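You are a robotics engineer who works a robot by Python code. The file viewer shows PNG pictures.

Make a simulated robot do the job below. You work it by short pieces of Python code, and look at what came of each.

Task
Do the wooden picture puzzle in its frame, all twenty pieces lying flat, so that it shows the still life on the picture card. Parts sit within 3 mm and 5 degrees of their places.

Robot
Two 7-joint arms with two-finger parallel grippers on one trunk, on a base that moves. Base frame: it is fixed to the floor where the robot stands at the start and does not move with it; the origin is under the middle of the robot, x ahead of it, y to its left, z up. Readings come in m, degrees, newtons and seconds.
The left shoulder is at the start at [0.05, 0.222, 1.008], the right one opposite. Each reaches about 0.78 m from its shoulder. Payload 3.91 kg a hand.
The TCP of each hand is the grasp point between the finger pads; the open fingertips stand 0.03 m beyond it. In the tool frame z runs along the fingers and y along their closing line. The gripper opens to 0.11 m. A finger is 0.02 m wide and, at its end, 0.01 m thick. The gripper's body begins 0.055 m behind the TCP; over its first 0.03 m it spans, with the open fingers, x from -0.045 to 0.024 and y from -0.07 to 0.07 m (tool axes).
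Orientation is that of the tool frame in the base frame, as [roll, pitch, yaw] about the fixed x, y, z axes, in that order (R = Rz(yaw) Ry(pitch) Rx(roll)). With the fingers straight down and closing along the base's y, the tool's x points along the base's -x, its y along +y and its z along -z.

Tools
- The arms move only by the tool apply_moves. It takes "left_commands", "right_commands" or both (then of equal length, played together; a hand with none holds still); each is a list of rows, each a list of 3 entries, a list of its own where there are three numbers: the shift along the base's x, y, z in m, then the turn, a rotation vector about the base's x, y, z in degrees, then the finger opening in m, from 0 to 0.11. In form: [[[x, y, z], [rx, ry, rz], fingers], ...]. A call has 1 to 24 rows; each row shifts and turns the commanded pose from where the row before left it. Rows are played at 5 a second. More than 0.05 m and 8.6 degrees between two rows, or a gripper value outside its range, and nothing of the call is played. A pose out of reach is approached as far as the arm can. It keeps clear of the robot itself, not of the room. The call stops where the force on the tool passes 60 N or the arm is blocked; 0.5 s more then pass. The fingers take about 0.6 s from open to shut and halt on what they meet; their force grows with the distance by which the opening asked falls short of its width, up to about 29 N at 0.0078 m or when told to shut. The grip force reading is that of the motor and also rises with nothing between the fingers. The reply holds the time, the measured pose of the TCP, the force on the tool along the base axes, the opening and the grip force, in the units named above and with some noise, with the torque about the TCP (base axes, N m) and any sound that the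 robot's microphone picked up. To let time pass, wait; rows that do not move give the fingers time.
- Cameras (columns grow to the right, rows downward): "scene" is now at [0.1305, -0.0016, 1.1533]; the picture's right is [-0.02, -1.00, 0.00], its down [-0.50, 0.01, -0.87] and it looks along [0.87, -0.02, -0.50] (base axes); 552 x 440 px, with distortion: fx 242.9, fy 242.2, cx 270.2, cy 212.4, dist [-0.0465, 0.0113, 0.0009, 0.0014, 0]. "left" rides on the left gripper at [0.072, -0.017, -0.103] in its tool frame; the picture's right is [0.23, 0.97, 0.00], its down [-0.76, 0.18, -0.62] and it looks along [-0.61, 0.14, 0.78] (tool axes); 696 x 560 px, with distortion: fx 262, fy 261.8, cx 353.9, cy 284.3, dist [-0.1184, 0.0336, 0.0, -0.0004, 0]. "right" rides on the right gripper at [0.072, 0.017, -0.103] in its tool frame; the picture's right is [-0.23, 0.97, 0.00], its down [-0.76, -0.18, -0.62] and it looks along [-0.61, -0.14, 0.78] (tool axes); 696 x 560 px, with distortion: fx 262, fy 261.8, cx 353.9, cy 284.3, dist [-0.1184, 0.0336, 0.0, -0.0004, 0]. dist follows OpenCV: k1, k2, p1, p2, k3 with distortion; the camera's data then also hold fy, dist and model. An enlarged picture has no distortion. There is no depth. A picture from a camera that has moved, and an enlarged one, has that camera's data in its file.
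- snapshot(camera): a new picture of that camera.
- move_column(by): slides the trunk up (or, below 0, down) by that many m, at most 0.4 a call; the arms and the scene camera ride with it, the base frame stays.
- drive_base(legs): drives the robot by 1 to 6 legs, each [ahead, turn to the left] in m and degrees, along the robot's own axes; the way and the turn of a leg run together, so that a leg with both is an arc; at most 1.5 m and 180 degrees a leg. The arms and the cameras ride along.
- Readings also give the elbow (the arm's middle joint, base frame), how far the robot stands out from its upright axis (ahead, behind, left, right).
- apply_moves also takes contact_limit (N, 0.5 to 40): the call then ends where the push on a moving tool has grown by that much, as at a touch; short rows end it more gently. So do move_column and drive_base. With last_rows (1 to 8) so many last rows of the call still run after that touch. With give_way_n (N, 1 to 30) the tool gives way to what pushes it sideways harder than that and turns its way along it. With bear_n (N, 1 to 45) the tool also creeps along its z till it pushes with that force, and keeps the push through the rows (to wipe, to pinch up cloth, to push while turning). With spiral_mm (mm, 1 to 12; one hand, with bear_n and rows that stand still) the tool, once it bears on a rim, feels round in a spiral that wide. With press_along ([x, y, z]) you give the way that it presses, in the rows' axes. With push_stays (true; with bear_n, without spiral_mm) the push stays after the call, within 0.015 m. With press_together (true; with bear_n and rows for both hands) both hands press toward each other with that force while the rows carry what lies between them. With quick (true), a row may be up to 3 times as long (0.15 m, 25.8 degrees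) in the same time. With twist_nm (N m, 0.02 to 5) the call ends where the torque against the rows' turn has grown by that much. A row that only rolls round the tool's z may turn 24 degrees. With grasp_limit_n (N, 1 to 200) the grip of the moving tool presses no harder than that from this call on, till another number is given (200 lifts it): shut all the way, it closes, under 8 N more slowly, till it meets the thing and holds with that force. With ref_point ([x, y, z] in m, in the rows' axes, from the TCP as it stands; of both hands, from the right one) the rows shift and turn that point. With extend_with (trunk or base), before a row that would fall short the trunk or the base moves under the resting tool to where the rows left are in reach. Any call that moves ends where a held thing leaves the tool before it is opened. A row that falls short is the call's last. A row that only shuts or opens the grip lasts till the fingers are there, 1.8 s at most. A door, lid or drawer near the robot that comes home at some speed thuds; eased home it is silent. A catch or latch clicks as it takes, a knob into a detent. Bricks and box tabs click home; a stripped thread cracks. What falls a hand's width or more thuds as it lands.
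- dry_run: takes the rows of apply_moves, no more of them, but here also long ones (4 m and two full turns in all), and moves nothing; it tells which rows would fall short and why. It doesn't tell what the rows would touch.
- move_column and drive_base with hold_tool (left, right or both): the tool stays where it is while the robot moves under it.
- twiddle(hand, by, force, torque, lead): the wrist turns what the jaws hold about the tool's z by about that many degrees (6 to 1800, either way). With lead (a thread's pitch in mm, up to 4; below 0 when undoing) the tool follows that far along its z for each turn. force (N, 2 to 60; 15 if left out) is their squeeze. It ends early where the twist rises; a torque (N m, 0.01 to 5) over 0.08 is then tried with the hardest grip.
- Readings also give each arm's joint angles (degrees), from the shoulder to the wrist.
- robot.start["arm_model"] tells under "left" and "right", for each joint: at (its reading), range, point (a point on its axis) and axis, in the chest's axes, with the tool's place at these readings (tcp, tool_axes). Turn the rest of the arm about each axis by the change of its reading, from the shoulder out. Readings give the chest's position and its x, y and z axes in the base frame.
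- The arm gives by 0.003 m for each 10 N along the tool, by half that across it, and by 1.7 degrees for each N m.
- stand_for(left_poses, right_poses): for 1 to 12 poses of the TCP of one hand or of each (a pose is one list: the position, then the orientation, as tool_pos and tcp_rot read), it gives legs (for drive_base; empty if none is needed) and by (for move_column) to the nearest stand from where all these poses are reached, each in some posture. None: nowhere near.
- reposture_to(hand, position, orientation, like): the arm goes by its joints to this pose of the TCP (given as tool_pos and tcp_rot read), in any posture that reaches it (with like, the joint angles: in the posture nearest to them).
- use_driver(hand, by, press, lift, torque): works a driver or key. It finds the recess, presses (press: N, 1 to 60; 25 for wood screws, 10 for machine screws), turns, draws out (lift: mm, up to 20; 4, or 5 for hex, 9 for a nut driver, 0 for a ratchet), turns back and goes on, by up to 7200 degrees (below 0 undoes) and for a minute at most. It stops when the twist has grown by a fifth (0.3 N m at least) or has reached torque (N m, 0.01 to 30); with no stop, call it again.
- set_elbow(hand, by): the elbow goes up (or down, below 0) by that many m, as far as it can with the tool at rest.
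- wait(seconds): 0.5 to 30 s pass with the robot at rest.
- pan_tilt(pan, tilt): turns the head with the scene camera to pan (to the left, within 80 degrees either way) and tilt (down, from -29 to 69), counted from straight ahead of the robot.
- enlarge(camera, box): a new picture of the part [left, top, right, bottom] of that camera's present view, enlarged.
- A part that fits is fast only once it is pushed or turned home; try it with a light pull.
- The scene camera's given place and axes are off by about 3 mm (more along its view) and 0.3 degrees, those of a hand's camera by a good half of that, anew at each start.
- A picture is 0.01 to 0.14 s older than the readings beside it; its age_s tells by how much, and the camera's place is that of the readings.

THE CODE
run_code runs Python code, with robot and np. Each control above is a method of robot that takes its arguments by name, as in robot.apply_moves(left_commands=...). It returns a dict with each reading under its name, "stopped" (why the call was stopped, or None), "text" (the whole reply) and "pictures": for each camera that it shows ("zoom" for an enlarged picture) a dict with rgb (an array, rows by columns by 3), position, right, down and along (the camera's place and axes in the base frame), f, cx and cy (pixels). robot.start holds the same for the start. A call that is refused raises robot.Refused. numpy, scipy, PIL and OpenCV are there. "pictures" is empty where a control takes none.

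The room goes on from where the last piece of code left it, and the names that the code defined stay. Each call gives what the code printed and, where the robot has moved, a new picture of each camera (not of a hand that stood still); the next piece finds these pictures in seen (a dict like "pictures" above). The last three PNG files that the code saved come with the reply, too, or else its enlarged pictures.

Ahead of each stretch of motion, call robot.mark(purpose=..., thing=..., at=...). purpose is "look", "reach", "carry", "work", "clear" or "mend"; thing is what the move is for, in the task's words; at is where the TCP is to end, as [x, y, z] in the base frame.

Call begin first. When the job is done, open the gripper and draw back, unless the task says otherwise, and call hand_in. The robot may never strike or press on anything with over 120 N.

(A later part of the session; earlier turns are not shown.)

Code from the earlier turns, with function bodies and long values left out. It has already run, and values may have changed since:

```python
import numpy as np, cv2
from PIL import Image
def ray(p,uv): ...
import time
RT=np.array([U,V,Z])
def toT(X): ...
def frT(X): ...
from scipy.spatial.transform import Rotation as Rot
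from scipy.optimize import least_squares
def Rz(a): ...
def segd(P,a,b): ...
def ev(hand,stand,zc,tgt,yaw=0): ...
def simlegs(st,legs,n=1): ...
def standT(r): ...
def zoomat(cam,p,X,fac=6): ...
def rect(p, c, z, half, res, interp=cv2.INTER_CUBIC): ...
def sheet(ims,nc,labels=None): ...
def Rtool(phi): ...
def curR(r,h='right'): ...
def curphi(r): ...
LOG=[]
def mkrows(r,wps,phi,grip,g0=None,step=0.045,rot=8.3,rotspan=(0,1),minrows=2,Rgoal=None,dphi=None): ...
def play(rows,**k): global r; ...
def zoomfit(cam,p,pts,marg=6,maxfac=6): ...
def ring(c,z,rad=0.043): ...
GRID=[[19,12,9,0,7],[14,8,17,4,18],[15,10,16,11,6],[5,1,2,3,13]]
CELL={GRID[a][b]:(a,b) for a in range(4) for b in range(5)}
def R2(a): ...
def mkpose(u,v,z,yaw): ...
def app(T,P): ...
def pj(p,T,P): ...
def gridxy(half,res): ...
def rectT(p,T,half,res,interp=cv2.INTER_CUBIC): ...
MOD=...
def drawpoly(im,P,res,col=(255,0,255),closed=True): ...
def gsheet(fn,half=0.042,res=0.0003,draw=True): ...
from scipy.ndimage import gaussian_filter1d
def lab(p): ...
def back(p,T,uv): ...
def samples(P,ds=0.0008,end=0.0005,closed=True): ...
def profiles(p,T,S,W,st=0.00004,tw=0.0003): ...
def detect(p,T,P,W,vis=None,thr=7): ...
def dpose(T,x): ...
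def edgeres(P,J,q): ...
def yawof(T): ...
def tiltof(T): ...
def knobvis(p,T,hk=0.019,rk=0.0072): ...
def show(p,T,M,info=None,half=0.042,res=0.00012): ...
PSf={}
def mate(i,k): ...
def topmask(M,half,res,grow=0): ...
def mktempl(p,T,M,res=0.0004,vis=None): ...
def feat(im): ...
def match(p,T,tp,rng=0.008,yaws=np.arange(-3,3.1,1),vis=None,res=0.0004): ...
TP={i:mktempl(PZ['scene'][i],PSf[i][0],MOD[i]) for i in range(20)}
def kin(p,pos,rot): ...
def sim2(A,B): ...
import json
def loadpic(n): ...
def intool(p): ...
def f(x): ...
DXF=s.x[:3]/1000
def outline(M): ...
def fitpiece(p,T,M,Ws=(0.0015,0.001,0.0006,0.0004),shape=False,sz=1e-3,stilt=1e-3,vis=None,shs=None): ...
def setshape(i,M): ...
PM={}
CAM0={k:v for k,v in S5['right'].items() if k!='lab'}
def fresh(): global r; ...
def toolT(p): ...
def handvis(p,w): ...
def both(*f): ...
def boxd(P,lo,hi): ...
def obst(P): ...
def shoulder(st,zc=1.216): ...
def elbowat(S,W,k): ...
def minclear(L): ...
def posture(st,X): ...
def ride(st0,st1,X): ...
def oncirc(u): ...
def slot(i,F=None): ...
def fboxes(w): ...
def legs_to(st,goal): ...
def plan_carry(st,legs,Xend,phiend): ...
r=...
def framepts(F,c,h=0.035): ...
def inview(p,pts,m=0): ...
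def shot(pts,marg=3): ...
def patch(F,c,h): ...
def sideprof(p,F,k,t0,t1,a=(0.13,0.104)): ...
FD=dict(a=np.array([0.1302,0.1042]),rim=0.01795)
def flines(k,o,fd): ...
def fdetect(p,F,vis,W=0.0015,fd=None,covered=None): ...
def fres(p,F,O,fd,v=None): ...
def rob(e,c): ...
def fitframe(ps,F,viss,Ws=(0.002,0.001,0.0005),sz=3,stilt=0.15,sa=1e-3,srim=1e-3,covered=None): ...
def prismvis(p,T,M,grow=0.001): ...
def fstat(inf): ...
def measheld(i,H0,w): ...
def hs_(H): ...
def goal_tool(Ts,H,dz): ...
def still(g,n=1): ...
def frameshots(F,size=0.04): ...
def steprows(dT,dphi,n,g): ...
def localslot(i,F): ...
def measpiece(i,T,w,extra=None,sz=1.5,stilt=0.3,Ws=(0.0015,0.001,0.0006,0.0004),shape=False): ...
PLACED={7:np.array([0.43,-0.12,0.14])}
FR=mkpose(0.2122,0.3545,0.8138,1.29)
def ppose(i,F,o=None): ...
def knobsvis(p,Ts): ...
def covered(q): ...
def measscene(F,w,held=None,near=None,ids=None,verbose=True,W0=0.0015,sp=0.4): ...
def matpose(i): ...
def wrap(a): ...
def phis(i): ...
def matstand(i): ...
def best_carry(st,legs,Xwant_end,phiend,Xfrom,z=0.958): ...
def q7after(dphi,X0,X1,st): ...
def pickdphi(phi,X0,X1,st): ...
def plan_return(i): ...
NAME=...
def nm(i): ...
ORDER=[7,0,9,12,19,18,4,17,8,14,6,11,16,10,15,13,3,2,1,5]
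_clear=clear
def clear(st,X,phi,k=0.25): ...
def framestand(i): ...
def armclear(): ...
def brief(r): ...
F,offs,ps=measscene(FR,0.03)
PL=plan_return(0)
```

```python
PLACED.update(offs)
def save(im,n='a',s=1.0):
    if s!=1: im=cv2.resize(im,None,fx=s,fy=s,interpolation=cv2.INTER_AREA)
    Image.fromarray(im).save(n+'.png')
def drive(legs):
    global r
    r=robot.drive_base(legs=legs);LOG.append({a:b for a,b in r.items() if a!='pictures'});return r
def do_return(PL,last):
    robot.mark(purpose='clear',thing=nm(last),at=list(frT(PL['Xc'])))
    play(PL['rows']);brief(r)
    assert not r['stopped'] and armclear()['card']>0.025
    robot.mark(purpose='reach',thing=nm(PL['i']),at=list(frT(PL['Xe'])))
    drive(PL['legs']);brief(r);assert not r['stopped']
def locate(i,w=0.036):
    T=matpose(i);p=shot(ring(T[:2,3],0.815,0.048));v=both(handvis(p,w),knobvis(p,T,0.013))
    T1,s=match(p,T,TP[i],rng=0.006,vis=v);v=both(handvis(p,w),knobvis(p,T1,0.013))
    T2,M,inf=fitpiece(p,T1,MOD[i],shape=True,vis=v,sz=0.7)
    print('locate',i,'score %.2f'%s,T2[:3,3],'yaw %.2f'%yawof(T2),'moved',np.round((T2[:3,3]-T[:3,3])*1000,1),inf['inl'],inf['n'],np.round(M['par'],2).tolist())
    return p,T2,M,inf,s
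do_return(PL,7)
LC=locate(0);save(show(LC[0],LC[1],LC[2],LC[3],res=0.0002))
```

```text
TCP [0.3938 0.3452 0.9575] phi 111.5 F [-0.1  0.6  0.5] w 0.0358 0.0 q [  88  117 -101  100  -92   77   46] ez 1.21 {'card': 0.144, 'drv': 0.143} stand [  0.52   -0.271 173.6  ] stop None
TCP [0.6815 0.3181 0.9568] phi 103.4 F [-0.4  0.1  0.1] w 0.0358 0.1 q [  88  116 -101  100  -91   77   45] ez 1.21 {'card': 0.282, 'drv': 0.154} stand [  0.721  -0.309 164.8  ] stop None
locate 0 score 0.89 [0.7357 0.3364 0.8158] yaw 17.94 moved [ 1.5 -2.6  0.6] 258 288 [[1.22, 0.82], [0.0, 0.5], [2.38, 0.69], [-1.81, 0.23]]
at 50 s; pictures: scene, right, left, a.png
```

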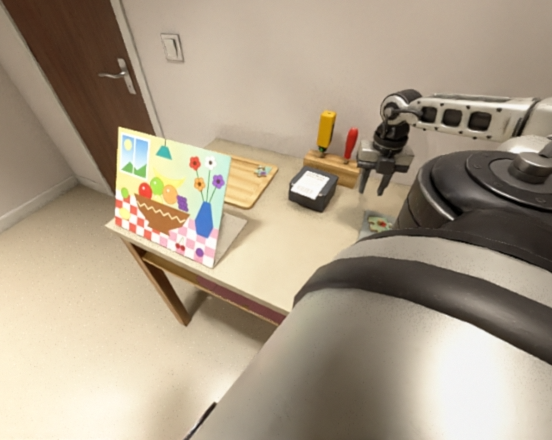

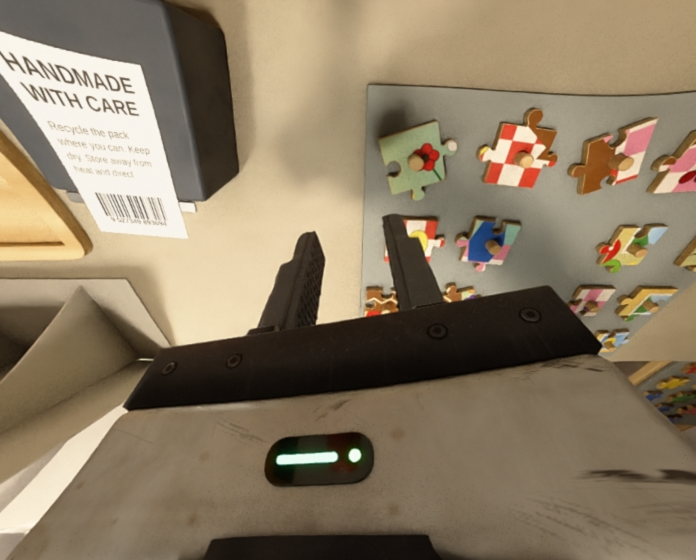

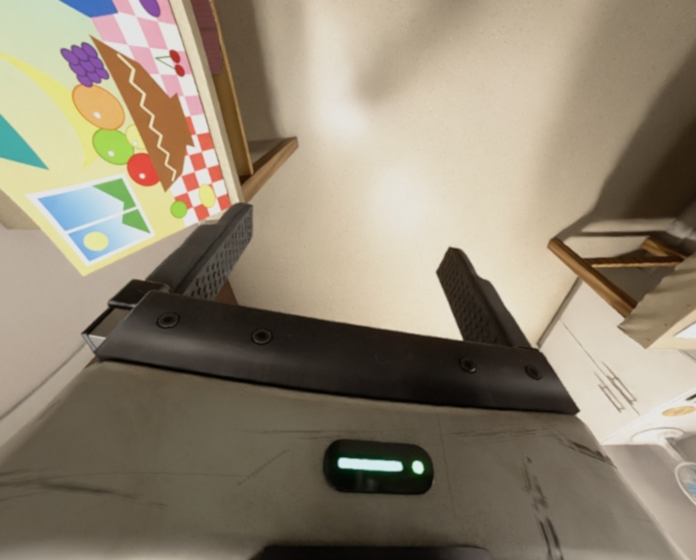

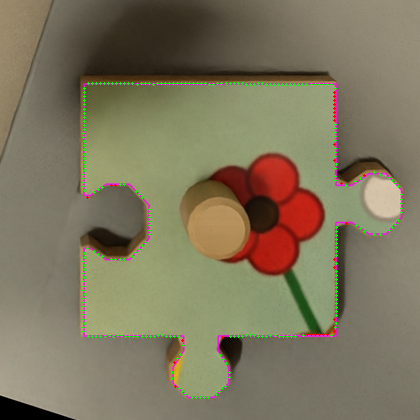

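```python
ST={}
def phiof(R): return np.degrees(np.arctan2(*(RT@R)[1::-1,0]))
def do_pick(i,LC):
    p,T,M,inf,s=LC;assert s>0.6 and inf['inl']>90
    PM[i]=T;setshape(i,M) if not MOD[i].get('fine') else None
    st=standT(r);X0=toT(r['right_tool_pos']);tgt=np.r_[T[:2,3],0.8153+0.0328];phi=curphi(r)
    rows,X,Rs=mkrows(r,[tgt+[0,0,0.095],tgt],phi,0.030,g0=0.036,step=0.035)
    mc=minclear([clear(st,x,phi) for x in X]);assert min(mc.values())>0.02,mc
    assert posture(st,tgt)[0]<0.565,posture(st,tgt)
    robot.mark(purpose='reach',thing=nm(i),at=list(frT(tgt)))
    play(rows+still(0.030,1));brief(r);assert not r['stopped']
    p,T,M,inf=measpiece(i,T,0.030,sz=2,stilt=0.2,Ws=(0.002,0.001,0.0006,0.0004));H=np.linalg.inv(toolT(p))@T
    print(' before closing',hs_(H),inf['inl'],inf['n']);ST['pre']=H;ST['prepic']=p
    assert inf['inl']>50 and abs(H[0,3])<0.004 and abs(H[1,3])<0.005 and 0.0305<H[2,3]<0.0365
    play([[[0,0,0],[0,0,0],0.0]],grasp_limit_n=14)
    assert 0.009<r['right_gripper_width']<0.013,r['right_gripper_width']
    H[1,3]=0;p,T,inf,H=measheld(i,H,r['right_gripper_width']);print(' held',hs_(H),inf['inl'],inf['n'],r['right_gripper_width']);ST['H']=H
    assert inf['inl']>40
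def do_carry(i):
    H=ST['H'];st=standT(r);goal=framestand(i);legs=legs_to(st,goal);X0=toT(r['right_tool_pos'])
    Xg,phig=goal_tool(slot(i),H,0.012)
    Xe,Xc,ph,mc=best_carry(st,legs,np.r_[Xg[:2],0.958],phig,X0);dphi=pickdphi(ph,X0,Xc,st)
    rows,X,Rs=mkrows(r,[X0+[0,0,0.10],Xc],ph,0.0,rotspan=(0.16,1) if abs(dphi)>40 else (0.3,1),dphi=dphi)
    mc2=minclear([clear(st,x,phiof(R)) for x,R in zip(X,Rs)]);q7=q7after(dphi,X0,Xc,st)
    print('carry: legs',legs,'end',Xe,'dphi %.0f q7 %.0f'%(dphi,q7),'rows',len(rows),min(mc.values()),min(mc2.values()));assert min(mc2.values())>0.02 and abs(q7)<165
    robot.mark(purpose='carry',thing=nm(i),at=list(frT(Xg-[0,0,0.012])))
    play(rows);brief(r);assert not r['stopped'] and np.linalg.norm(toT(r['right_tool_pos'])-Xc)<0.006
    e=simlegs(st,legs)[-1];E=ride(st,e,toT(r['right_elbow']));assert E[2]>1.15
    drive(legs);brief(r);assert not r['stopped']
def do_hover(i):
    p,T,inf,H=measheld(i,ST['H'],r['right_gripper_width']);print(' held',hs_(H),inf['inl'],inf['n']);assert inf['inl']>40;ST['H']=H
    Xg,phig=goal_tool(target(i,FR),H,0.012);st=standT(r)
    rows,X,Rs=mkrows(r,[Xg+[0,0,0.09],Xg],phig,0.0,step=0.03)
    mc=minclear([clear(st,x,phig) for x in X]);assert min(mc.values())>0.02 and posture(st,Xg)[0]<0.562,(mc,posture(st,Xg))
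    low=X[:,2]<Xg[2]+0.010;assert np.linalg.norm(X[low][:,:2]-Xg[:2],axis=1).max()<0.003
    play(rows+still(0.0,2));brief(r);assert not r['stopped']
    return look(i)
def neigh(i):
    a,b=CELL[i];return [GRID[a+x][b+y] for x,y in ((0,1),(-1,0),(0,-1),(1,0)) if 0<=a+x<4 and 0<=b+y<5 and GRID[a+x][b+y] in PLACED]
def pdist(A,B):
    """least distance between two outlines, from dense samples of A to B's edges and back (negative if they cross)"""
    def one(A,B):
        S=np.r_[A,samples(A,0.002)[:,1:3]];c=np.float32(B*1000).reshape(-1,1,2)
        S=S[np.abs(S-B.mean(0)).max(1)<0.046]
        return min([-cv2.pointPolygonTest(c,(float(x),float(y)),True) for x,y in S*1000]+[9])
    return min(one(A,B),one(B,A))
def gaps(i,Tl):
    """play (mm) of piece i at pose Tl (frame coordinates) to walls and placed neighbours"""
    I=np.eye(4);A=app(Tl,outline(MOD[i]))[:,:2];g={}
    for j in neigh(i):
        if j!=i: g[j]=round(pdist(A,app(ppose(j,I),outline(MOD[j]))[:,:2])-0.8,2)
    w=(FD['a']-np.abs(A).max(0))*1000-0.4
    for n,x in zip('xy',w):
        if x<5: g['wall '+n]=round(float(x),2)
    return g
def target(i,F):
    I=np.eye(4);L=[np.zeros(3)];Wt=[0.7]
    for j in neigh(i):
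        D=np.linalg.inv(slot(i,I))@ppose(j,I)@np.linalg.inv(slot(j,I))@slot(i,I)
        o=PLACED[j];dv=(slot(i,I)[:2,3]-slot(j,I)[:2,3])*1000*0.6   # offset at the joint
        L.append(np.r_[o[:2]+np.radians(o[2])*np.array([-dv[1],dv[0]]),o[2]*0.5]);Wt.append(1)
    o=np.average(L,0,Wt);a,b=CELL[i]
    if b==4: o[0]=min(o[0],0.15)
    if b==0: o[0]=max(o[0],-0.15)
    if a==0: o[1]=min(o[1],0.15)
    if a==3: o[1]=max(o[1],-0.15)
    S=ppose(i,F,o);return mkpose(*S[:3,3],yawof(S))
def look(i,F=None,w=None):
    w=r['right_gripper_width']
    p,Th,inf,H=measheld(i,ST['H'],w);ST['H']=H
    F,offs,ps=measscene(FR if F is None else F,w,held=(i,Th),near=i);PLACED.update(offs)
    Tt=target(i,F);rel=np.linalg.inv(Tt)@Th
    print(' held',inf['inl'],inf['n'],'rel target',hs_(rel),'gaps',gaps(i,np.linalg.inv(F)@Th))
    ST.update(F=F,Th=Th,Tt=Tt,rel=rel,hinf=inf)
    q=shot(frT(app(Tt,gridxy(0.075,0.015).reshape(-1,2))));im=q['rgb'].copy()
    for j in offs:
        P=outline(MOD[j]);cv2.polylines(im,[np.round(pj(q,ppose(j,F),P)*16).astype(np.int32)],True,(0,255,255),1,cv2.LINE_AA,4)
    cv2.polylines(im,[np.round(pj(q,Th,outline(MOD[i]))*16).astype(np.int32)],True,(255,0,255),1,cv2.LINE_AA,4)
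    save(im);return rel
do_pick(0,LC);do_carry(0);do_hover(0)
```

```text
TCP [0.7363 0.3387 0.8488] phi 103.5 F [ 0.  -0.1  1. ] w 0.0299 0.0 q [  90  113 -126   86  -87   54   35] ez 1.21 {'card': 0.327, 'drv': 0.12} stand [  0.721  -0.309 164.8  ] stop None
 before closing pos [-0.51 -0.76 33.38] yaw 85.40 tilt [ 0.19 -0.21] 170 172
 held pos [-0.56  0.07 33.29] yaw 85.36 tilt [ 0.25 -0.59] 169 183 0.011
carry: legs [[0.2453, 10.1724]] end [0.3124 0.3342 0.958 ] dphi -27 q7 76 rows 5 0.03 0.038
TCP [0.6597 0.3112 0.9572] phi 76.2 F [-0.   0.1 -0.4] w 0.011 13.3 q [  86  114 -101  101  -91   76   76] ez 1.22 {'card': 0.261, 'drv': 0.159} stand [  0.721  -0.309 164.8  ] stop None
TCP [0.3109 0.335  0.9584] phi 86.3 F [ 1.2 -0.2 -0.1] w 0.011 13.9 q [  87  114 -101  101  -92   76   76] ez 1.22 {'card': 0.129, 'drv': 0.183} stand [  0.475  -0.265 174.7  ] stop None
 held pos [-0.57  0.04 33.23] yaw 85.33 tilt [ 0.08 -0.51] 161 183
TCP [0.263  0.437  0.8598] phi 86.8 F [ 0.  -0.1 -0.6] w 0.011 14.1 q [  76   87 -116   58  -67   57   52] ez 1.20 {'card': 0.094, 'drv': 0.135} stand [  0.474  -0.265 174.7  ] stop None
 frame [0.2111 0.3569 0.8129] yaw 1.31 tilt [ 0.24 -0.02] rim pts 673/684
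 7:[ 0.53 -0.17  0.12] 139/142
 held 166 181 rel target pos [ 1.32  0.48 13.74] yaw 0.15 tilt [-0.39 -0.1 ] gaps {7: -0.27, 'wall y': 0.17}
at 58 s; pictures: scene, right, left, a.png
```

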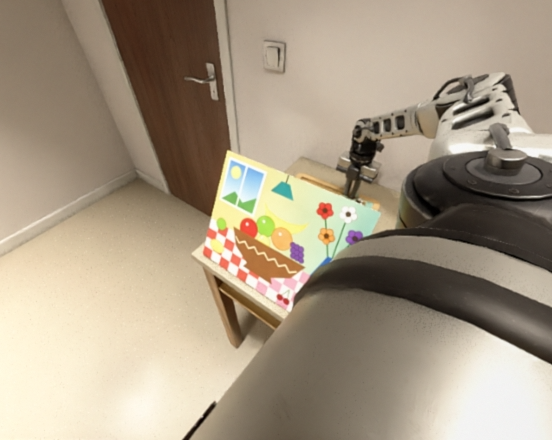

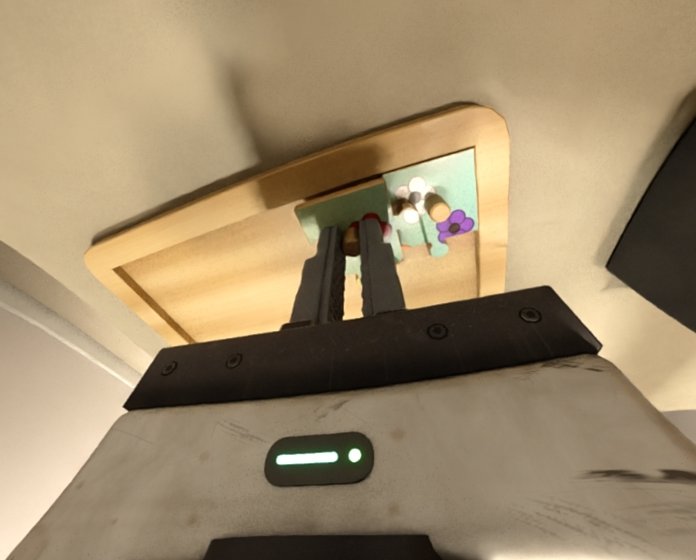

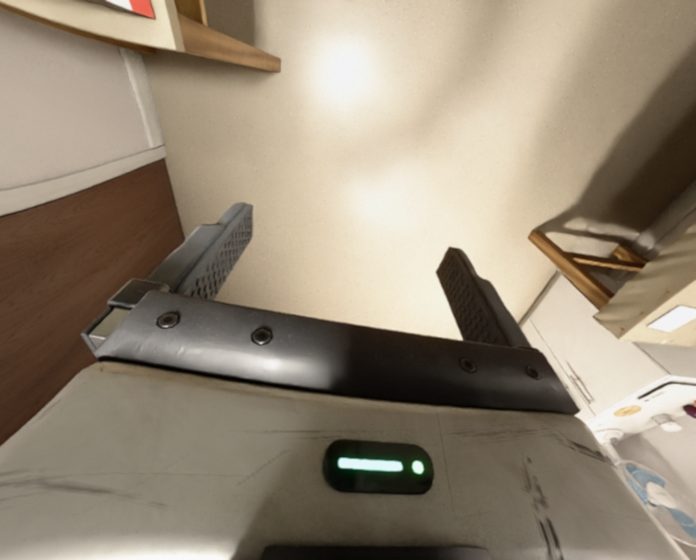

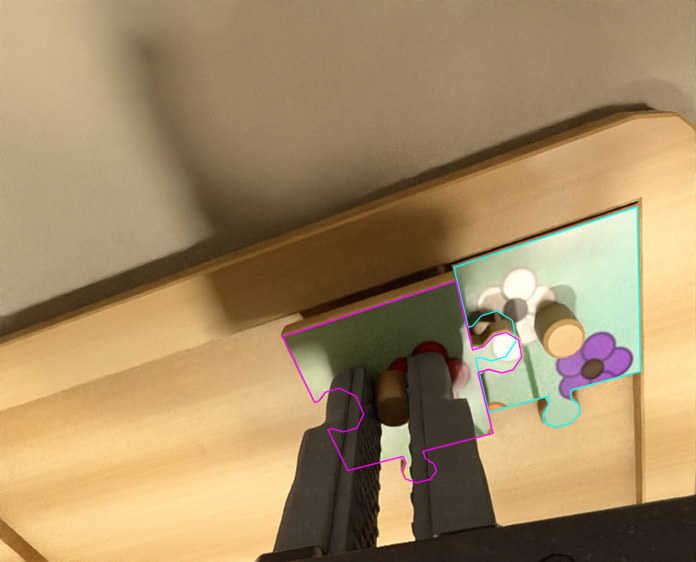

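```python
def flat(F): return mkpose(*F[:3,3],yawof(F))
def lower(i,zrel,gain=1.0,n=1,limit=None):
    Tt,Th=ST['Tt'],ST['Th'];d=Tt[:3,3]-Th[:3,3];dphi=wrap(yawof(Tt)-yawof(Th));dz=d[2]+zrel
    if n==1: rows=steprows([d[0]*gain,d[1]*gain,dz],dphi*gain,1,0.0)
    else: rows=steprows([d[0]*gain,d[1]*gain,min(0,max(dz,-0.001))],dphi*gain,1,0.0)+steprows([0,0,dz-min(0,max(dz,-0.001))],0,n-1,0.0)
    print('cmd',np.round(np.r_[d[:2]*gain,dz]*1000,2),'%.2f'%(dphi*gain))
    play(rows+still(0.0,2),**({'contact_limit':limit} if limit else {}));brief(r)
    return look(i,flat(ST['F']))
def good(rel): return np.hypot(rel[0,3],rel[1,3])<0.00055 and abs(yawof(rel))<0.6
rel=lower(0,0.009)
if good(rel): rel=lower(0,-0.0002,gain=0.0,n=4,limit=4)
```

```text
cmd [-1.31 -0.51 -4.74] -0.15
TCP [0.2626 0.4353 0.8551] phi 86.2 F [ 0.2 -0.3 -0.1] w 0.011 14.1 q [  75   86 -116   57  -66   56   52] ez 1.20 {'card': 0.091, 'drv': 0.136} stand [  0.475  -0.265 174.7  ] stop None
 frame [0.2117 0.3555 0.8134] yaw 1.20 tilt [ 0.13 -0.07] rim pts 663/667
 7:[0.52 1.22 0.05] 132/138
 held 166 181 rel target pos [ 0.24 -0.05  8.42] yaw -0.32 tilt [-0.44 -0.06] gaps {7: -0.35, 'wall y': 0.36}
cmd [-0.    0.   -8.62] 0.00
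TCP [0.261  0.434  0.8518] phi 86.2 F [ 0.1 -0.1 -0.3] w 0.011 13.6 q [  74   85 -116   56  -65   56   52] ez 1.20 {'card': 0.092, 'drv': 0.138} stand [  0.475  -0.265 174.7  ] stop stopped in row 4 (right hand): the force on the tool changed by as much as was asked; the commanded pose now lies on the row's line, as far along as the tool got
 frame [0.2119 0.3542 0.8132] yaw 1.18 tilt [ 0.14 -0.15] rim pts 646/652
 7:[-0.46  0.96 -0.34] 156/188
 held 166 181 rel target pos [-0.93  0.06  5.35] yaw 0.12 tilt [-0.72  0.14] gaps {7: -0.37, 'wall y': 0.36}
at 61 s; pictures: scene, right, a.png
```

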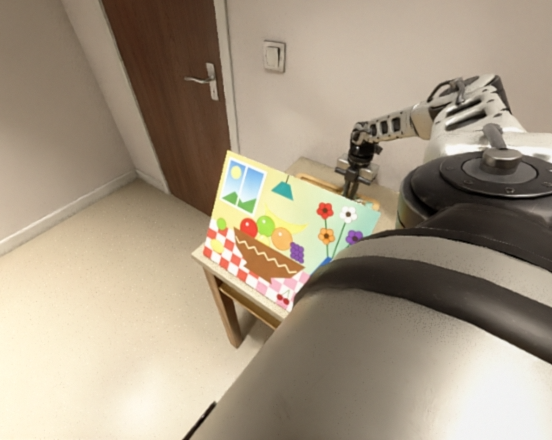

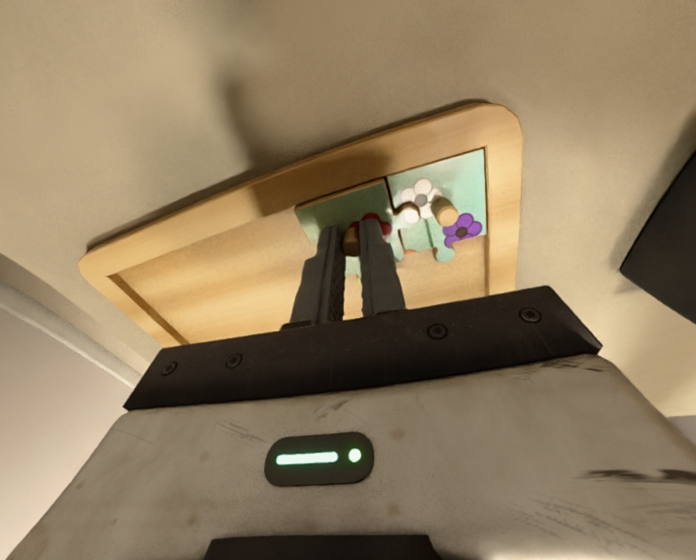

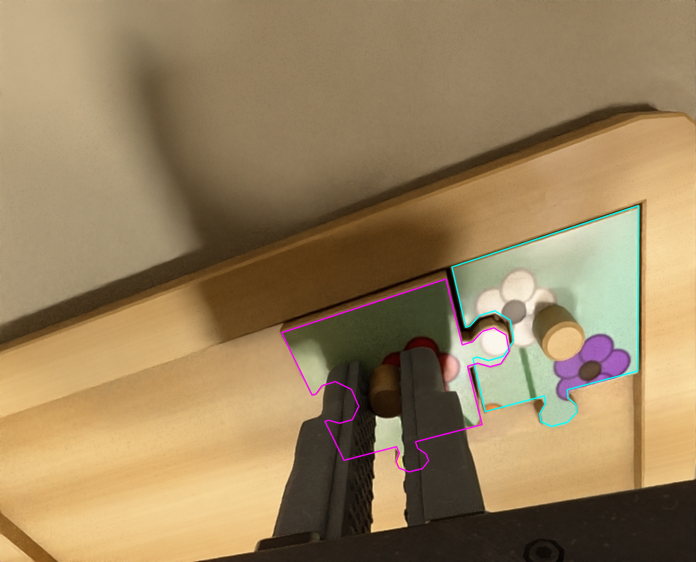

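```python
print(r['text'])
F=ST['F']
def overlay(q,F,ids,held=None,rim=True):
    im=(255*(q['rgb']/255.)**0.7).astype(np.uint8)
    def pl(T,P,c): cv2.polylines(im,[np.round(pj(q,T,P)*16).astype(np.int32)],True,c,1,cv2.LINE_AA,4)
    for j in ids: pl(ppose(j,F),outline(MOD[j]),(0,255,255))
    if held: pl(held[1],outline(MOD[held[0]]),(255,0,255))
    if rim:
        for e in (0.0008,0.0008+FD['rim']):
            for k in range(4):
                n=R2(90*k)[:,0];t=R2(90*k)[:,1];P=np.array([n*(FD['a'][k%2]+e)+t*s for s in np.arange(-FD['a'][1-k%2],FD['a'][1-k%2],0.003)])
                P=P[inview(q,frT(app(F,P)))]
                if len(P):
                    for u in pj(q,F,P): cv2.circle(im,tuple(np.round(u*16).astype(int)),16,(255,0,0),-1,cv2.LINE_AA,4)
    return im
q1=shot(patch(F,(0.115,0.098),0.025));q2=shot(patch(F,(0.078,0.09),0.025))
save(np.hstack([overlay(q2,F,[7],(0,ST['Th'])),overlay(q1,F,[7])]))
fs=frameshots(F);vs=[both(handvis(p,0.011),prismvis(p,ST['Th'],MOD[0])) for p in fs]
F_,fd,fi=fitframe(fs,flat(F),vs,covered=covered);print(F_[:3,3],yawof(F_),tiltof(F_));print(fstat(fi))
```

```text
clock: 60.5
left_tool_pos: [0.2403, -0.563, 1.2291]
left_tcp_rot: [-179.9, 0.0, -19.4]
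left_ft_force: [0.2, -0.4, -0.7]
left_ft_torque: [0.0, -0.01, -0.02]
left_gripper_width: 0.1101
left_gripper_force: 0.1
left_joint angles: [108.2, 5.8, -80.5, 39.5, -86.7, 111.1, -144.0]
left_elbow: [0.4123, -0.7715, 1.3135]
right_tool_pos: [0.7671, 0.0651, 0.8518]
right_tcp_rot: [-180.0, -0.2, 71.9]
right_ft_force: [0.1, -0.1, -0.3]
right_ft_torque: [0.0, -0.02, -0.01]
right_gripper_width: 0.011
right_gripper_force: 13.6
right_joint angles: [74.4, 84.9, -116.3, 55.9, -64.6, 55.5, 51.9]
right_elbow: [0.8874, -0.1454, 1.1982]
right joints allow a turn about the tool's z of: [120.0, -220.0]
trunk travel left (down, up): [-0.46, 0.022]
robot x, y, heading: [0.8014, -0.6648, 160.4]
stands out: [0.609, 0.293, 0.3, 0.778]
chest position: [0.8005, -0.6638, 1.2196]
chest axes: [[-0.9434, 0.3318, 0.0], [-0.3318, -0.9434, 0.0], [0.0, 0.0, 1.0]]
head pan, tilt: [-50.0, 45.0]
stopped in row 4 (right hand): the force on the tool changed by as much as was asked; the commanded pose now lies on the row's line, as far along as the tool got
[0.2118 0.3542 0.8132] 1.1827477982967085 [ 0.1223 -0.1392]
 k0(0.0,0,-8.0):15 0.05| k0(0.0,0,-0.8):39 -0.01| k0(0.8,0,0.0):39 0.01| k0(0.8,1,0.0):25 0.02| k0(1.6,1,-0.8):38 -0.03|
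 k1(0.0,0,-0.8):98 0.02| k1(0.8,0,0.0):77 0.02| k1(0.8,1,0.0):105 -0.03| k1(1.6,1,-0.8):103 -0.01|
 k2(0.0,0,-8.0):26 0.05| k2(0.0,0,-0.8):25 -0.00| k2(0.8,0,0.0):25 0.06| k2(0.8,1,0.0):23 -0.02|
at 61 s; pictures: a.png
```

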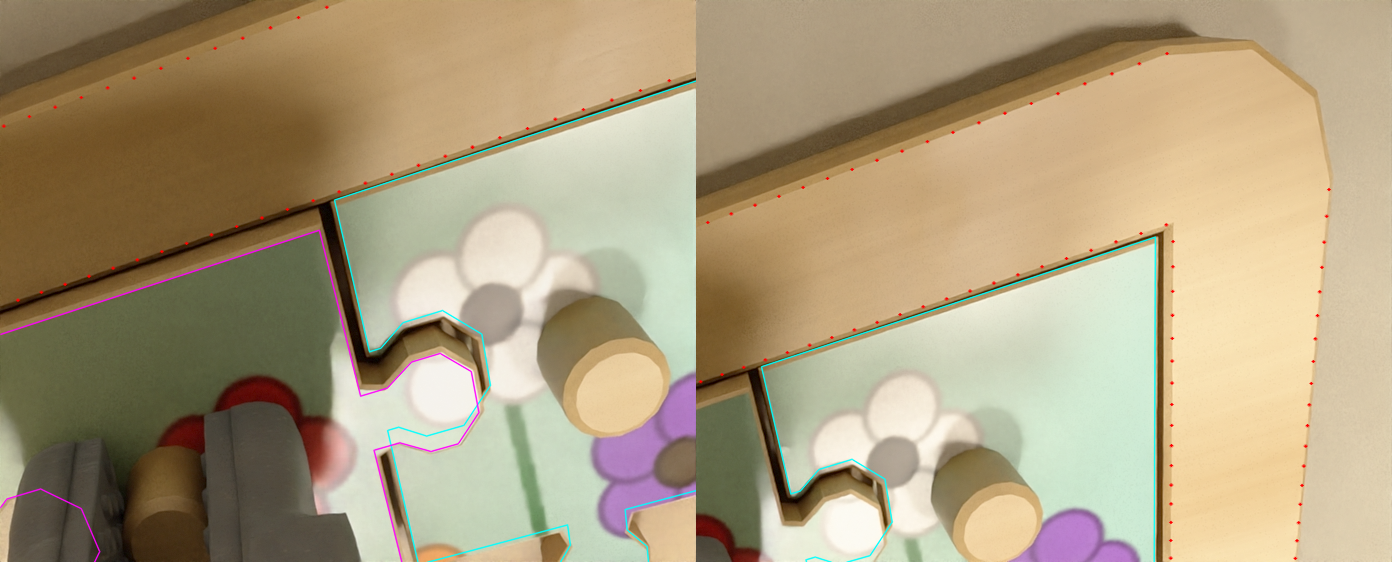

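```python
import glob
seenpos=[]
for fn in sorted(glob.glob('pics/*_zoom.json'),key=lambda s:int(s[5:].split('_')[0]))[115:]:
    d=json.load(open(fn));P=tuple(d['position'])
    if not seenpos or seenpos[-1][0]!=P: seenpos.append((P,d))
for P,d in seenpos:
    L=min([l for l in LOG],key=lambda l:np.linalg.norm(kin({},l['right_tool_pos'],l['right_tcp_rot'])['position']-np.array(P)+Rot.from_euler('xyz',l['right_tcp_rot'],degrees=True).as_matrix()@(-DXF*[1,1,.7])))
    k=kin({},L['right_tool_pos'],L['right_tcp_rot']);print(L['clock'],toT(P),np.round(RT@(np.array(P)-k['position'])*1000,1),np.round(np.degrees(RT@np.cross(k['along'],d['along'])),2))
from scipy.ndimage import maximum_filter1d
def edgescore(p,T,P,W,vis):
    S=samples(P)
    if vis is not None: S=S[vis(app(T,S[:,1:3]))]
    if len(S)==0: return None
    d,v,ok,mpp=profiles(p,T,S,W+0.0009);st=d[1]-d[0]
    if ok.sum()==0: return None
    S,v,mpp=S[ok],v[ok],np.median(mpp[ok]);sg=max(mpp*0.6,0.00006)
    g=np.linalg.norm(gaussian_filter1d(v*[0.7,1,1],sg/st,axis=1,order=1),axis=2)/st*max(0.0003,2.5*mpp)
    s=g/(g+5);a=int(round(max(0.00025,2.0*mpp)/st));n=int(0.0008/st)|1
    m=maximum_filter1d(s,n,axis=1,mode='nearest');sh=a+n//2
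    inner=np.c_[np.repeat(m[:,:1],sh,1),m[:,:-sh]]
    return S,d,s-inner,g
def coarse(p,T,P,vis,W=0.002,A=1.5):
    E=edgescore(p,T,P,W+np.radians(A)*0.04,vis)
    if E is None: return T,0
    S,d,sc,g=E;sc=gaussian_filter1d(np.maximum(sc,-0.2),2,axis=1);st=d[1]-d[0]
    n=S[:,3:5];arm=-S[:,2]*n[:,0]+S[:,1]*n[:,1];xs=np.arange(-W,W+1e-9,0.0001);G=np.stack(np.meshgrid(xs,xs),-1).reshape(-1,2);best=(-9,)
    base=G@n.T;ar=np.arange(len(S))
    for a in np.arange(-A,A+1e-9,0.25):
        ix=np.clip(np.round((base+np.radians(a)*arm-d[0])/st).astype(int),0,len(d)-1);t=sc[ar,ix].mean(1);j=t.argmax()
        if t[j]>best[0]: best=(t[j],G[j],a)
    return dpose(T,[best[1][0]*1000,best[1][1]*1000,0,best[2],0,0]),best[0]
def detect(p,T,P,W,vis=None,thr=4):
    E=edgescore(p,T,P,W,vis)
    if E is None: return np.zeros(0,int),np.zeros((0,2))
    S,d,sc,g=E;st=d[1]-d[0];pk=np.zeros(g.shape,bool);pk[:,1:-1]=(g[:,1:-1]>g[:,:-2])&(g[:,1:-1]>=g[:,2:])
    c=np.where(pk&(np.abs(d)<=W)&(g>min(thr,4)),sc,-9);m=c.argmax(1);ar=np.arange(len(S));ok=c[ar,m]>0.08
    if not ok.any(): return np.zeros(0,int),np.zeros((0,2))
    S,m,g=S[ok],m[ok],g[ok];ar=np.arange(len(S));o=0.5*(g[ar,m-1]-g[ar,m+1])/(g[ar,m-1]-2*g[ar,m]+g[ar,m+1])
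    return S[:,0].astype(int),pj(p,T,S[:,1:3]+S[:,3:5]*(d[m]+o*st)[:,None])
def measscene(F,w,held=None,near=None,ids=None,verbose=True,W0=0.003,sp=0.6):
    ids=[i for i in PLACED if near is None or max(abs(CELL[i][0]-CELL[near][0]),abs(CELL[i][1]-CELL[near][1]))<=1 or (CELL[i][0]==CELL[near][0] and abs(CELL[i][1]-CELL[near][1])==2)] if ids is None else ids
    def mkvis(p): return both(handvis(p,w),knobsvis(p,[ppose(i,F) for i in PLACED]),*([prismvis(p,held[1],MOD[held[0]]),knobvis(p,held[1],0.013)] if held else []))
    fs=frameshots(F);fv=[mkvis(p) for p in fs];Fp=F.copy()
    if fs: F,_,fi=fitframe(fs,F,fv,Ws=(W0,0.001),sz=0.8,stilt=0.1,covered=covered)
    ps={};base=kin(dict(CAM0),r['right_tool_pos'],r['right_tcp_rot']);bv=mkvis(base);init={};scs={}
    for i in ids:
        P=app(ppose(i,F),samples(outline(MOD[i]),0.002)[:,1:3]);ok=inview(base,frT(P),3)&bv(P)
        if ok.sum()>25:
            p=shot(frT(P[ok]),8)
            if p is None: continue
            v=mkvis(p);T,s=coarse(p,ppose(i,F),outline(MOD[i]),v);D=np.linalg.inv(slot(i,F))@T
            if s>0.1: ps[i]=(p,v);init[i]=np.array([D[0,3]*1000,D[1,3]*1000,yawof(D)]);scs[i]=s
    ids=list(ps);F0=F.copy();y=np.r_[np.zeros(6),np.concatenate([init[i] for i in ids]) if ids else []];y0=np.r_[np.zeros(6),np.concatenate([PLACED[i] for i in ids]) if ids else []]
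    OL={i:outline(MOD[i]) for i in ids};t0_=np.degrees(Rot.from_matrix(flat(F0)[:3,:3].T@F0[:3,:3]).as_rotvec()[:2])
    for W in (0.0005,0.0003):
        Os=[fdetect(p,F,v,0.0005,FD,covered) for p,v in zip(fs,fv)];rv=[ray(p,O[:,4:6])@RT.T if len(O) else None for p,O in zip(fs,Os)];D={}
        for n,i in enumerate(ids):
            J,uv=detect(ps[i][0],ppose(i,F,y[6+3*n:9+3*n]),OL[i],W,ps[i][1])
            if len(J): D[i]=(J,ray(ps[i][0],uv)@RT.T,uv)
        o=toT(base['position']);c=0.09
        def f(y,raw=False):
            F=dpose(F0,y[:6]);E={}
            ef=[fres(p,F,O,FD,v) for p,O,v in zip(fs,Os,rv) if len(O)];ef=np.concatenate(ef) if ef else np.zeros(0)
            for n,i in enumerate(ids):
                if i not in D: continue
                Ti=np.linalg.inv(ppose(i,F,y[6+3*n:9+3*n]));oo=app(Ti,o);vv=D[i][1]@Ti[:3,:3].T
                E[i]=edgeres(OL[i],D[i][0],(oo-vv*(oo[2]/vv[:,2])[:,None])[:,:2])
            if raw: return ef,E
            wf=np.concatenate([O[:,6] for O in Os]) if Os else np.zeros(0)
            return np.r_[rob(ef,c)*wf/0.15,np.concatenate([rob(e,c)/0.15 for e in E.values()]) if E else [],(F[:3,3]-Fp[:3,3])*1000/[3,3,1.2],y[3]/0.4,(y[4:6]+t0_)/0.15,(y[6:]-y0[6:])/sp]
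        s=least_squares(f,y,x_scale='jac',max_nfev=20);y=s.x;F=dpose(F0,y[:6])
    ef,E=f(y,True);offs={i:y[6+3*n:9+3*n].copy() for n,i in enumerate(ids) if i in E and (np.abs(E[i])<0.2).sum()>40}
    if verbose:
        print(' frame',F[:3,3],'yaw %.2f'%yawof(F),'tilt',np.round(tiltof(F),2),'rim %d/%d'%((np.abs(ef)<0.2).sum(),len(ef)),' | '.join('%d:%s %d s%.2f'%(i,np.round(offs[i],2),(np.abs(E[i])<0.2).sum(),scs[i]) for i in offs))
    return F,offs,ps
def measheld(i,H0,w):
    T=toolT(kin(dict(CAM0),r['right_tool_pos'],r['right_tcp_rot']))@H0
    p=shot(frT(app(T,outline(MOD[i]))),6);v=both(handvis(p,w),knobvis(p,T,0.013))
    T,s=coarse(p,T,outline(MOD[i]),v,W=0.0015,A=2)
    T,M,inf=fitpiece(p,T,MOD[i],vis=v,sz=0.7,stilt=1.0,Ws=(0.0007,0.0005,0.0003));inf['s']=s
    return p,T,inf,np.linalg.inv(toolT(p))@T
def measpiece(i,T,w,extra=None,sz=1.5,stilt=0.3,Ws=None,shape=False):
    p=shot(frT(app(T,outline(MOD[i]))),10)
    v=both(handvis(p,w),knobvis(p,T,0.013));T,s=coarse(p,T,outline(MOD[i]),v,W=0.003,A=1)
    T,M,inf=fitpiece(p,T,MOD[i],vis=v,sz=sz,stilt=stilt,Ws=(0.001,0.0006,0.0003),shape=shape)
    return p,T,M,inf
PLACED[7]=np.array([0.5,-0.17,0.1])
t0=time.time();rel=look(0,flat(ST['F']));print(time.time()-t0)
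F=ST['F'];save(np.hstack([overlay(q2,F,[7],(0,ST['Th'])),overlay(q1,F,[7])]))
```

```text
46.1 [0.3236 0.5063 0.9511] [-1.3  1.4  1.3] [ 0.04  0.01 -0.01]
46.1 [0.3251 0.5077 0.9496] [ 0.2  2.8 -0.2] [ 0.02  0.04 -0.03]
49.8 [0.6809 0.3926 1.0578] [-1.   2.2 -0.9] [ 0.06 -0.01  0.01]
52.6 [0.7373 0.413  0.951 ] [0.2 2.5 0.1] [ 0.09  0.   -0.  ]
52.6 [0.7374 0.413  0.951 ] [0.3 2.5 0.1] [ 0.1   0.03 -0.02]
56.3 [0.3334 0.4067 1.0618] [1.  3.  1.3] [ 0.03 -0.03  0.02]
58.4 [0.2858 0.5061 0.9625] [1.4 0.3 0.6] [ 0.07 -0.04  0.02]
59.2 [0.2846 0.5057 0.9568] [ 0.1  1.9 -0.4] [-0.03 -0.1   0.08]
60.5 [0.284 0.506 0.954] [ 1.1  3.7 -0. ] [-0.17 -0.03  0.06]
 frame [0.2119 0.3542 0.8131] yaw 1.18 tilt [ 0.15 -0.14] rim 635/642 7:[-0.46  0.28 -0.37] 247 s0.26
 held 166 178 rel target pos [-0.95  0.04  5.3 ] yaw 0.15 tilt [-0.82  0.18] gaps {7: 0.17, 'wall y': 0.37}
63.61350440979004
at 61 s; pictures: a.png
```

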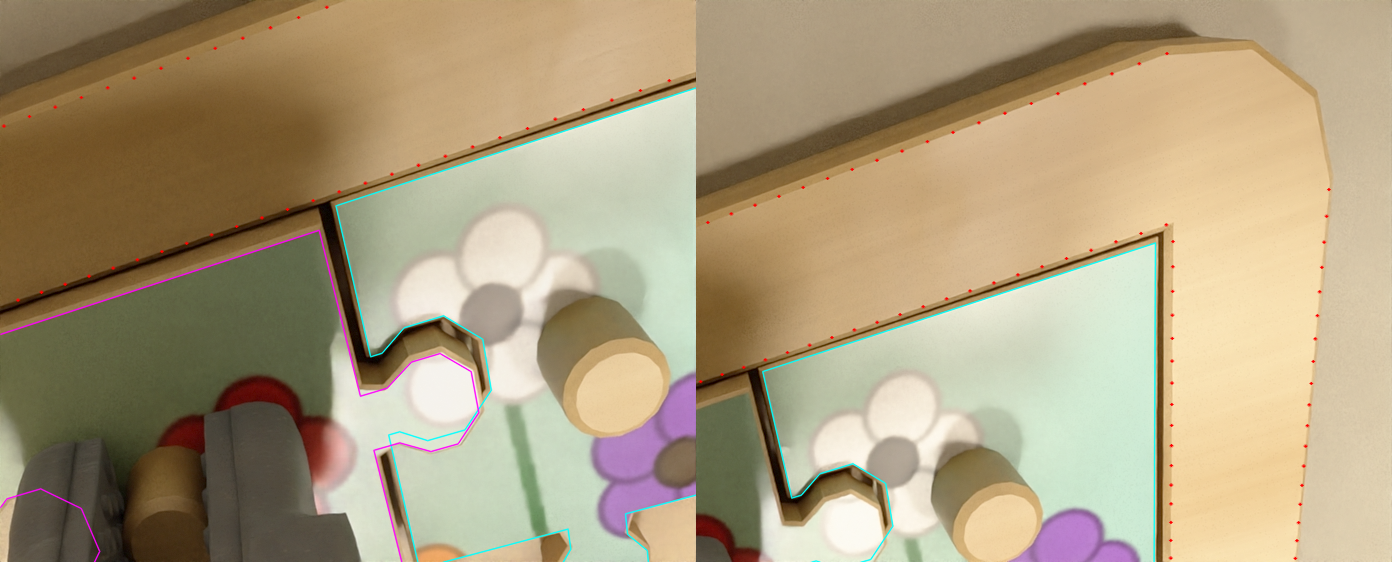

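```python
T=ppose(7,F);p=shot(frT(app(T,outline(MOD[7]))),6)
v=both(handvis(p,0.011),knobvis(p,T,0.0135),prismvis(p,ST['Th'],MOD[0]))
T,s=coarse(p,T,outline(MOD[7]),v);T,M,inf=fitpiece(p,T,MOD[7],vis=v,sz=2,stilt=2,Ws=(0.001,0.0006,0.0003))
print(s,hs_(np.linalg.inv(slot(7,F))@T),inf['inl'],inf['n'],inf['rms'])
save(show(p,T,M,inf,res=0.00012))
```

```text
0.22844601504065923 pos [-0.46  0.28  0.02] yaw -0.38 tilt [ 0.02 -0.05] 230 231 0.03321064362633403
at 61 s; pictures: a.png
```

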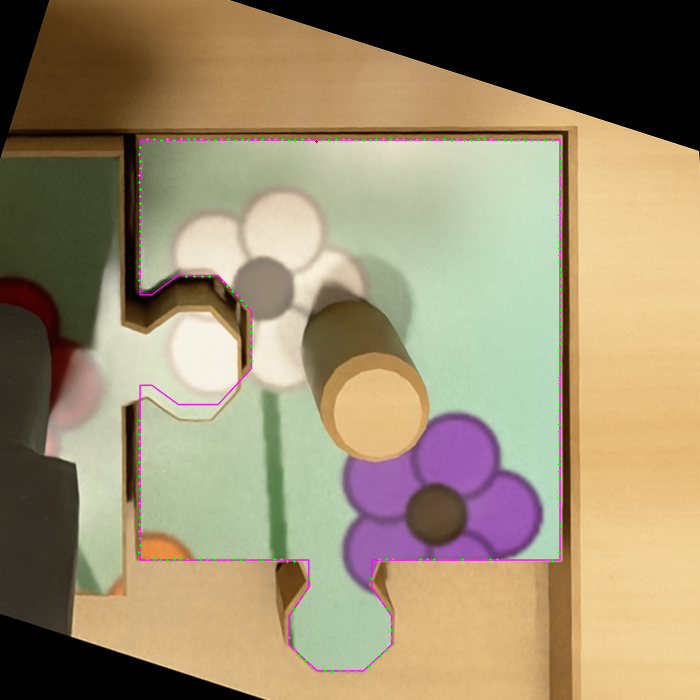

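```python
TNOM=np.array([0.0721,0.017,-0.1025])
def blend():
    p=r.get('pictures',{}).get('right') or robot.snapshot(camera='right')['pictures']['right']
    if 'raw' not in r: r['raw']=list(r['right_tool_pos'])
    r['right_tool_pos']=list(0.3*np.array(r['raw'])+0.7*(p['position']-curR(r)@TNOM))
def play(rows,**k):
    global r
    for i in range(0,len(rows),24):
        r=robot.apply_moves(right_commands=rows[i:i+24],**k);blend();LOG.append({a:b for a,b in r.items() if a!='pictures'})
        if r['stopped']: break
    return r
def drive(legs):
    global r
    r=robot.drive_base(legs=legs);blend();LOG.append({a:b for a,b in r.items() if a!='pictures'});return r
FR=mkpose(0.2122,0.3553,0.8134,1.25)
_look=look
def look(i,F=None):
    rel=_look(i,FR);print('   abs',hs_(np.linalg.inv(flat(slot(i,ST['F'])))@ST['Th']));return rel
rel=lower(0,-0.0003,gain=0.9,n=3,limit=8)
```

```text
cmd [ 0.85 -0.02 -5.6 ] -0.14
TCP [0.263  0.4338 0.8467] phi 86.2 F [0.2 0.4 0.4] w 0.011 13.9 q [  73   84 -117   56  -64   55   52] ez 1.20 {'card': 0.091, 'drv': 0.136} stand [  0.475  -0.265 174.7  ] stop None
 frame [0.2126 0.3548 0.8133] yaw 1.19 tilt [ 0.05 -0.08] rim 630/648 7:[ 0.34 -0.12  0.2 ] 264 s0.22
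 held 164 177 rel target pos [-0.21 -0.5   0.08] yaw -0.11 tilt [-0.34 -0.19] gaps {7: 0.17, 'wall y': 1.22}
   abs pos [-0.01 -0.64  0.08] yaw -0.05 tilt [-0.34 -0.19]
at 62 s; pictures: scene, right, a.png
```

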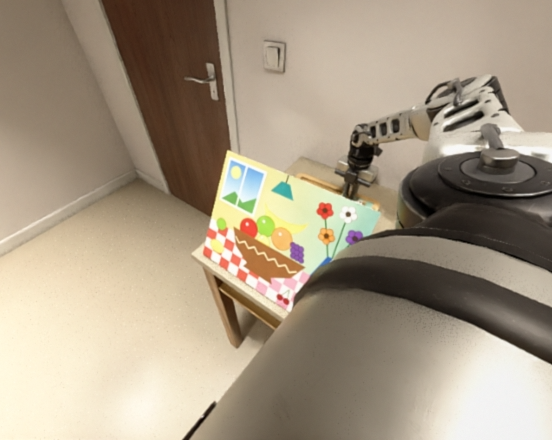

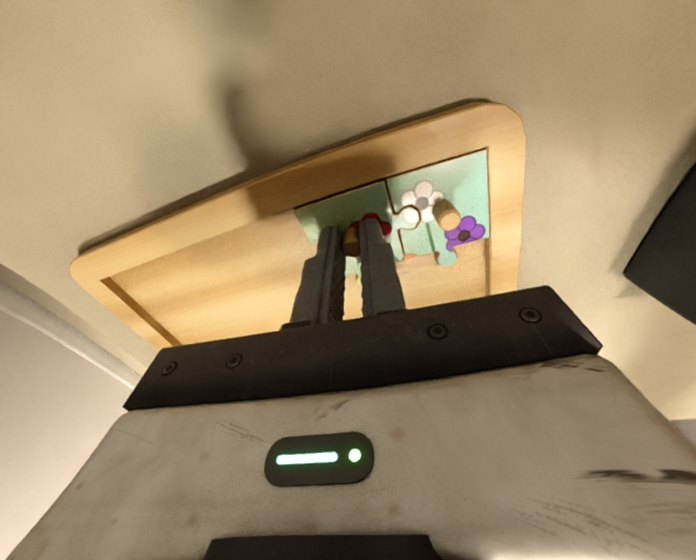

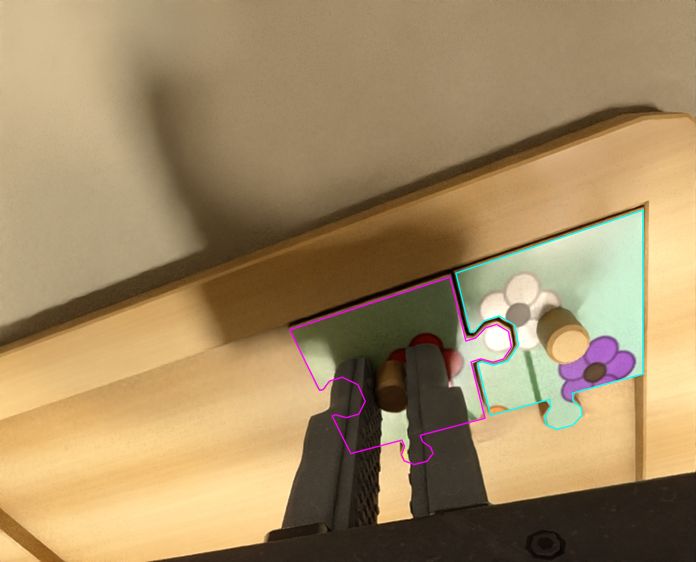

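```python
def do_release(i,nxt):
    D=np.linalg.inv(flat(slot(i,ST['F'])))@ST['Th'];assert D[2,3]<0.0012,D[2,3]
    PL=plan_return(nxt);assert min(PL['mc2'].values())>0.02
    PLACED[i]=np.array([D[0,3]*1000,D[1,3]*1000,yawof(D)])
    robot.mark(purpose='clear',thing=nm(i),at=list(frT(PL['Xc'])))
    play([[[0,0,0],[0,0,0],0.034]]+PL['rows']);brief(r)
    assert not r['stopped'] and armclear()['card']>0.025 and np.linalg.norm(toT(r['right_tool_pos'])-PL['Xc'])<0.006
    robot.mark(purpose='reach',thing=nm(nxt),at=list(frT(PL['Xe'])))
    drive(PL['legs']);brief(r);assert not r['stopped']
    global LC
    LC=locate(nxt);save(show(LC[0],LC[1],LC[2],LC[3],res=0.00028))
def locate(i,w=0.036):
    T=matpose(i);p=shot(ring(T[:2,3],0.815,0.048));v=both(handvis(p,w),knobvis(p,T,0.013))
    T1,s=match(p,T,TP[i],rng=0.006,vis=v);v=both(handvis(p,w),knobvis(p,T1,0.013))
    T1,s2=coarse(p,T1,outline(MOD[i]),v,W=0.001,A=1)
    T2,M,inf=fitpiece(p,T1,MOD[i],shape=True,vis=v,sz=0.7,Ws=(0.0009,0.0007,0.0005,0.0004))
    print('locate',i,'score %.2f %.2f'%(s,s2),T2[:3,3],'yaw %.2f'%yawof(T2),'moved',np.round((T2[:3,3]-T[:3,3])*1000,1),inf['inl'],inf['n'],np.round(M['par'],2).tolist())
    return p,T2,M,inf,s
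do_release(0,9)
```

```text
return: legs [[-0.5276, -20.5686]] end [1.0667 0.216  0.958 ] dphi 109 q7 -42 rows 16 
 drive {'card': 0.106, 'box': 0.03, 'drv': 0.055, 'wall': 0.155, 'shelf': 0.125} 
 arm {'card': 0.065, 'box': 0.085, 'drv': 0.093, 'wall': 0.055, 'shelf': 0.793}
TCP [0.3365 0.3477 0.9564] phi 195.6 F [ 0.1 -0.5 -0.2] w 0.036 0.0 q [  84  117 -101  100  -90   74  -38] ez 1.23 {'card': 0.136, 'drv': 0.166} stand [  0.474  -0.265 174.7  ] stop None
TCP [1.0538 0.224  0.957 ] phi 175.8 F [ 0.5  0.2 -0.2] w 0.036 0.0 q [  84  117 -101  100  -90   74  -38] ez 1.23 {'card': 0.608, 'drv': 0.439} stand [  0.977  -0.398 155.   ] stop None
locate 9 score 0.84 0.30 [1.1167 0.2561 0.8156] yaw 101.13 moved [-0.   0.1  0.4] 179 208 [[-2.44, 0.83], [0.0, 0.5], [0.51, 0.98], [-1.91, 0.17]]
at 69 s; pictures: scene, right, left, a.png
```

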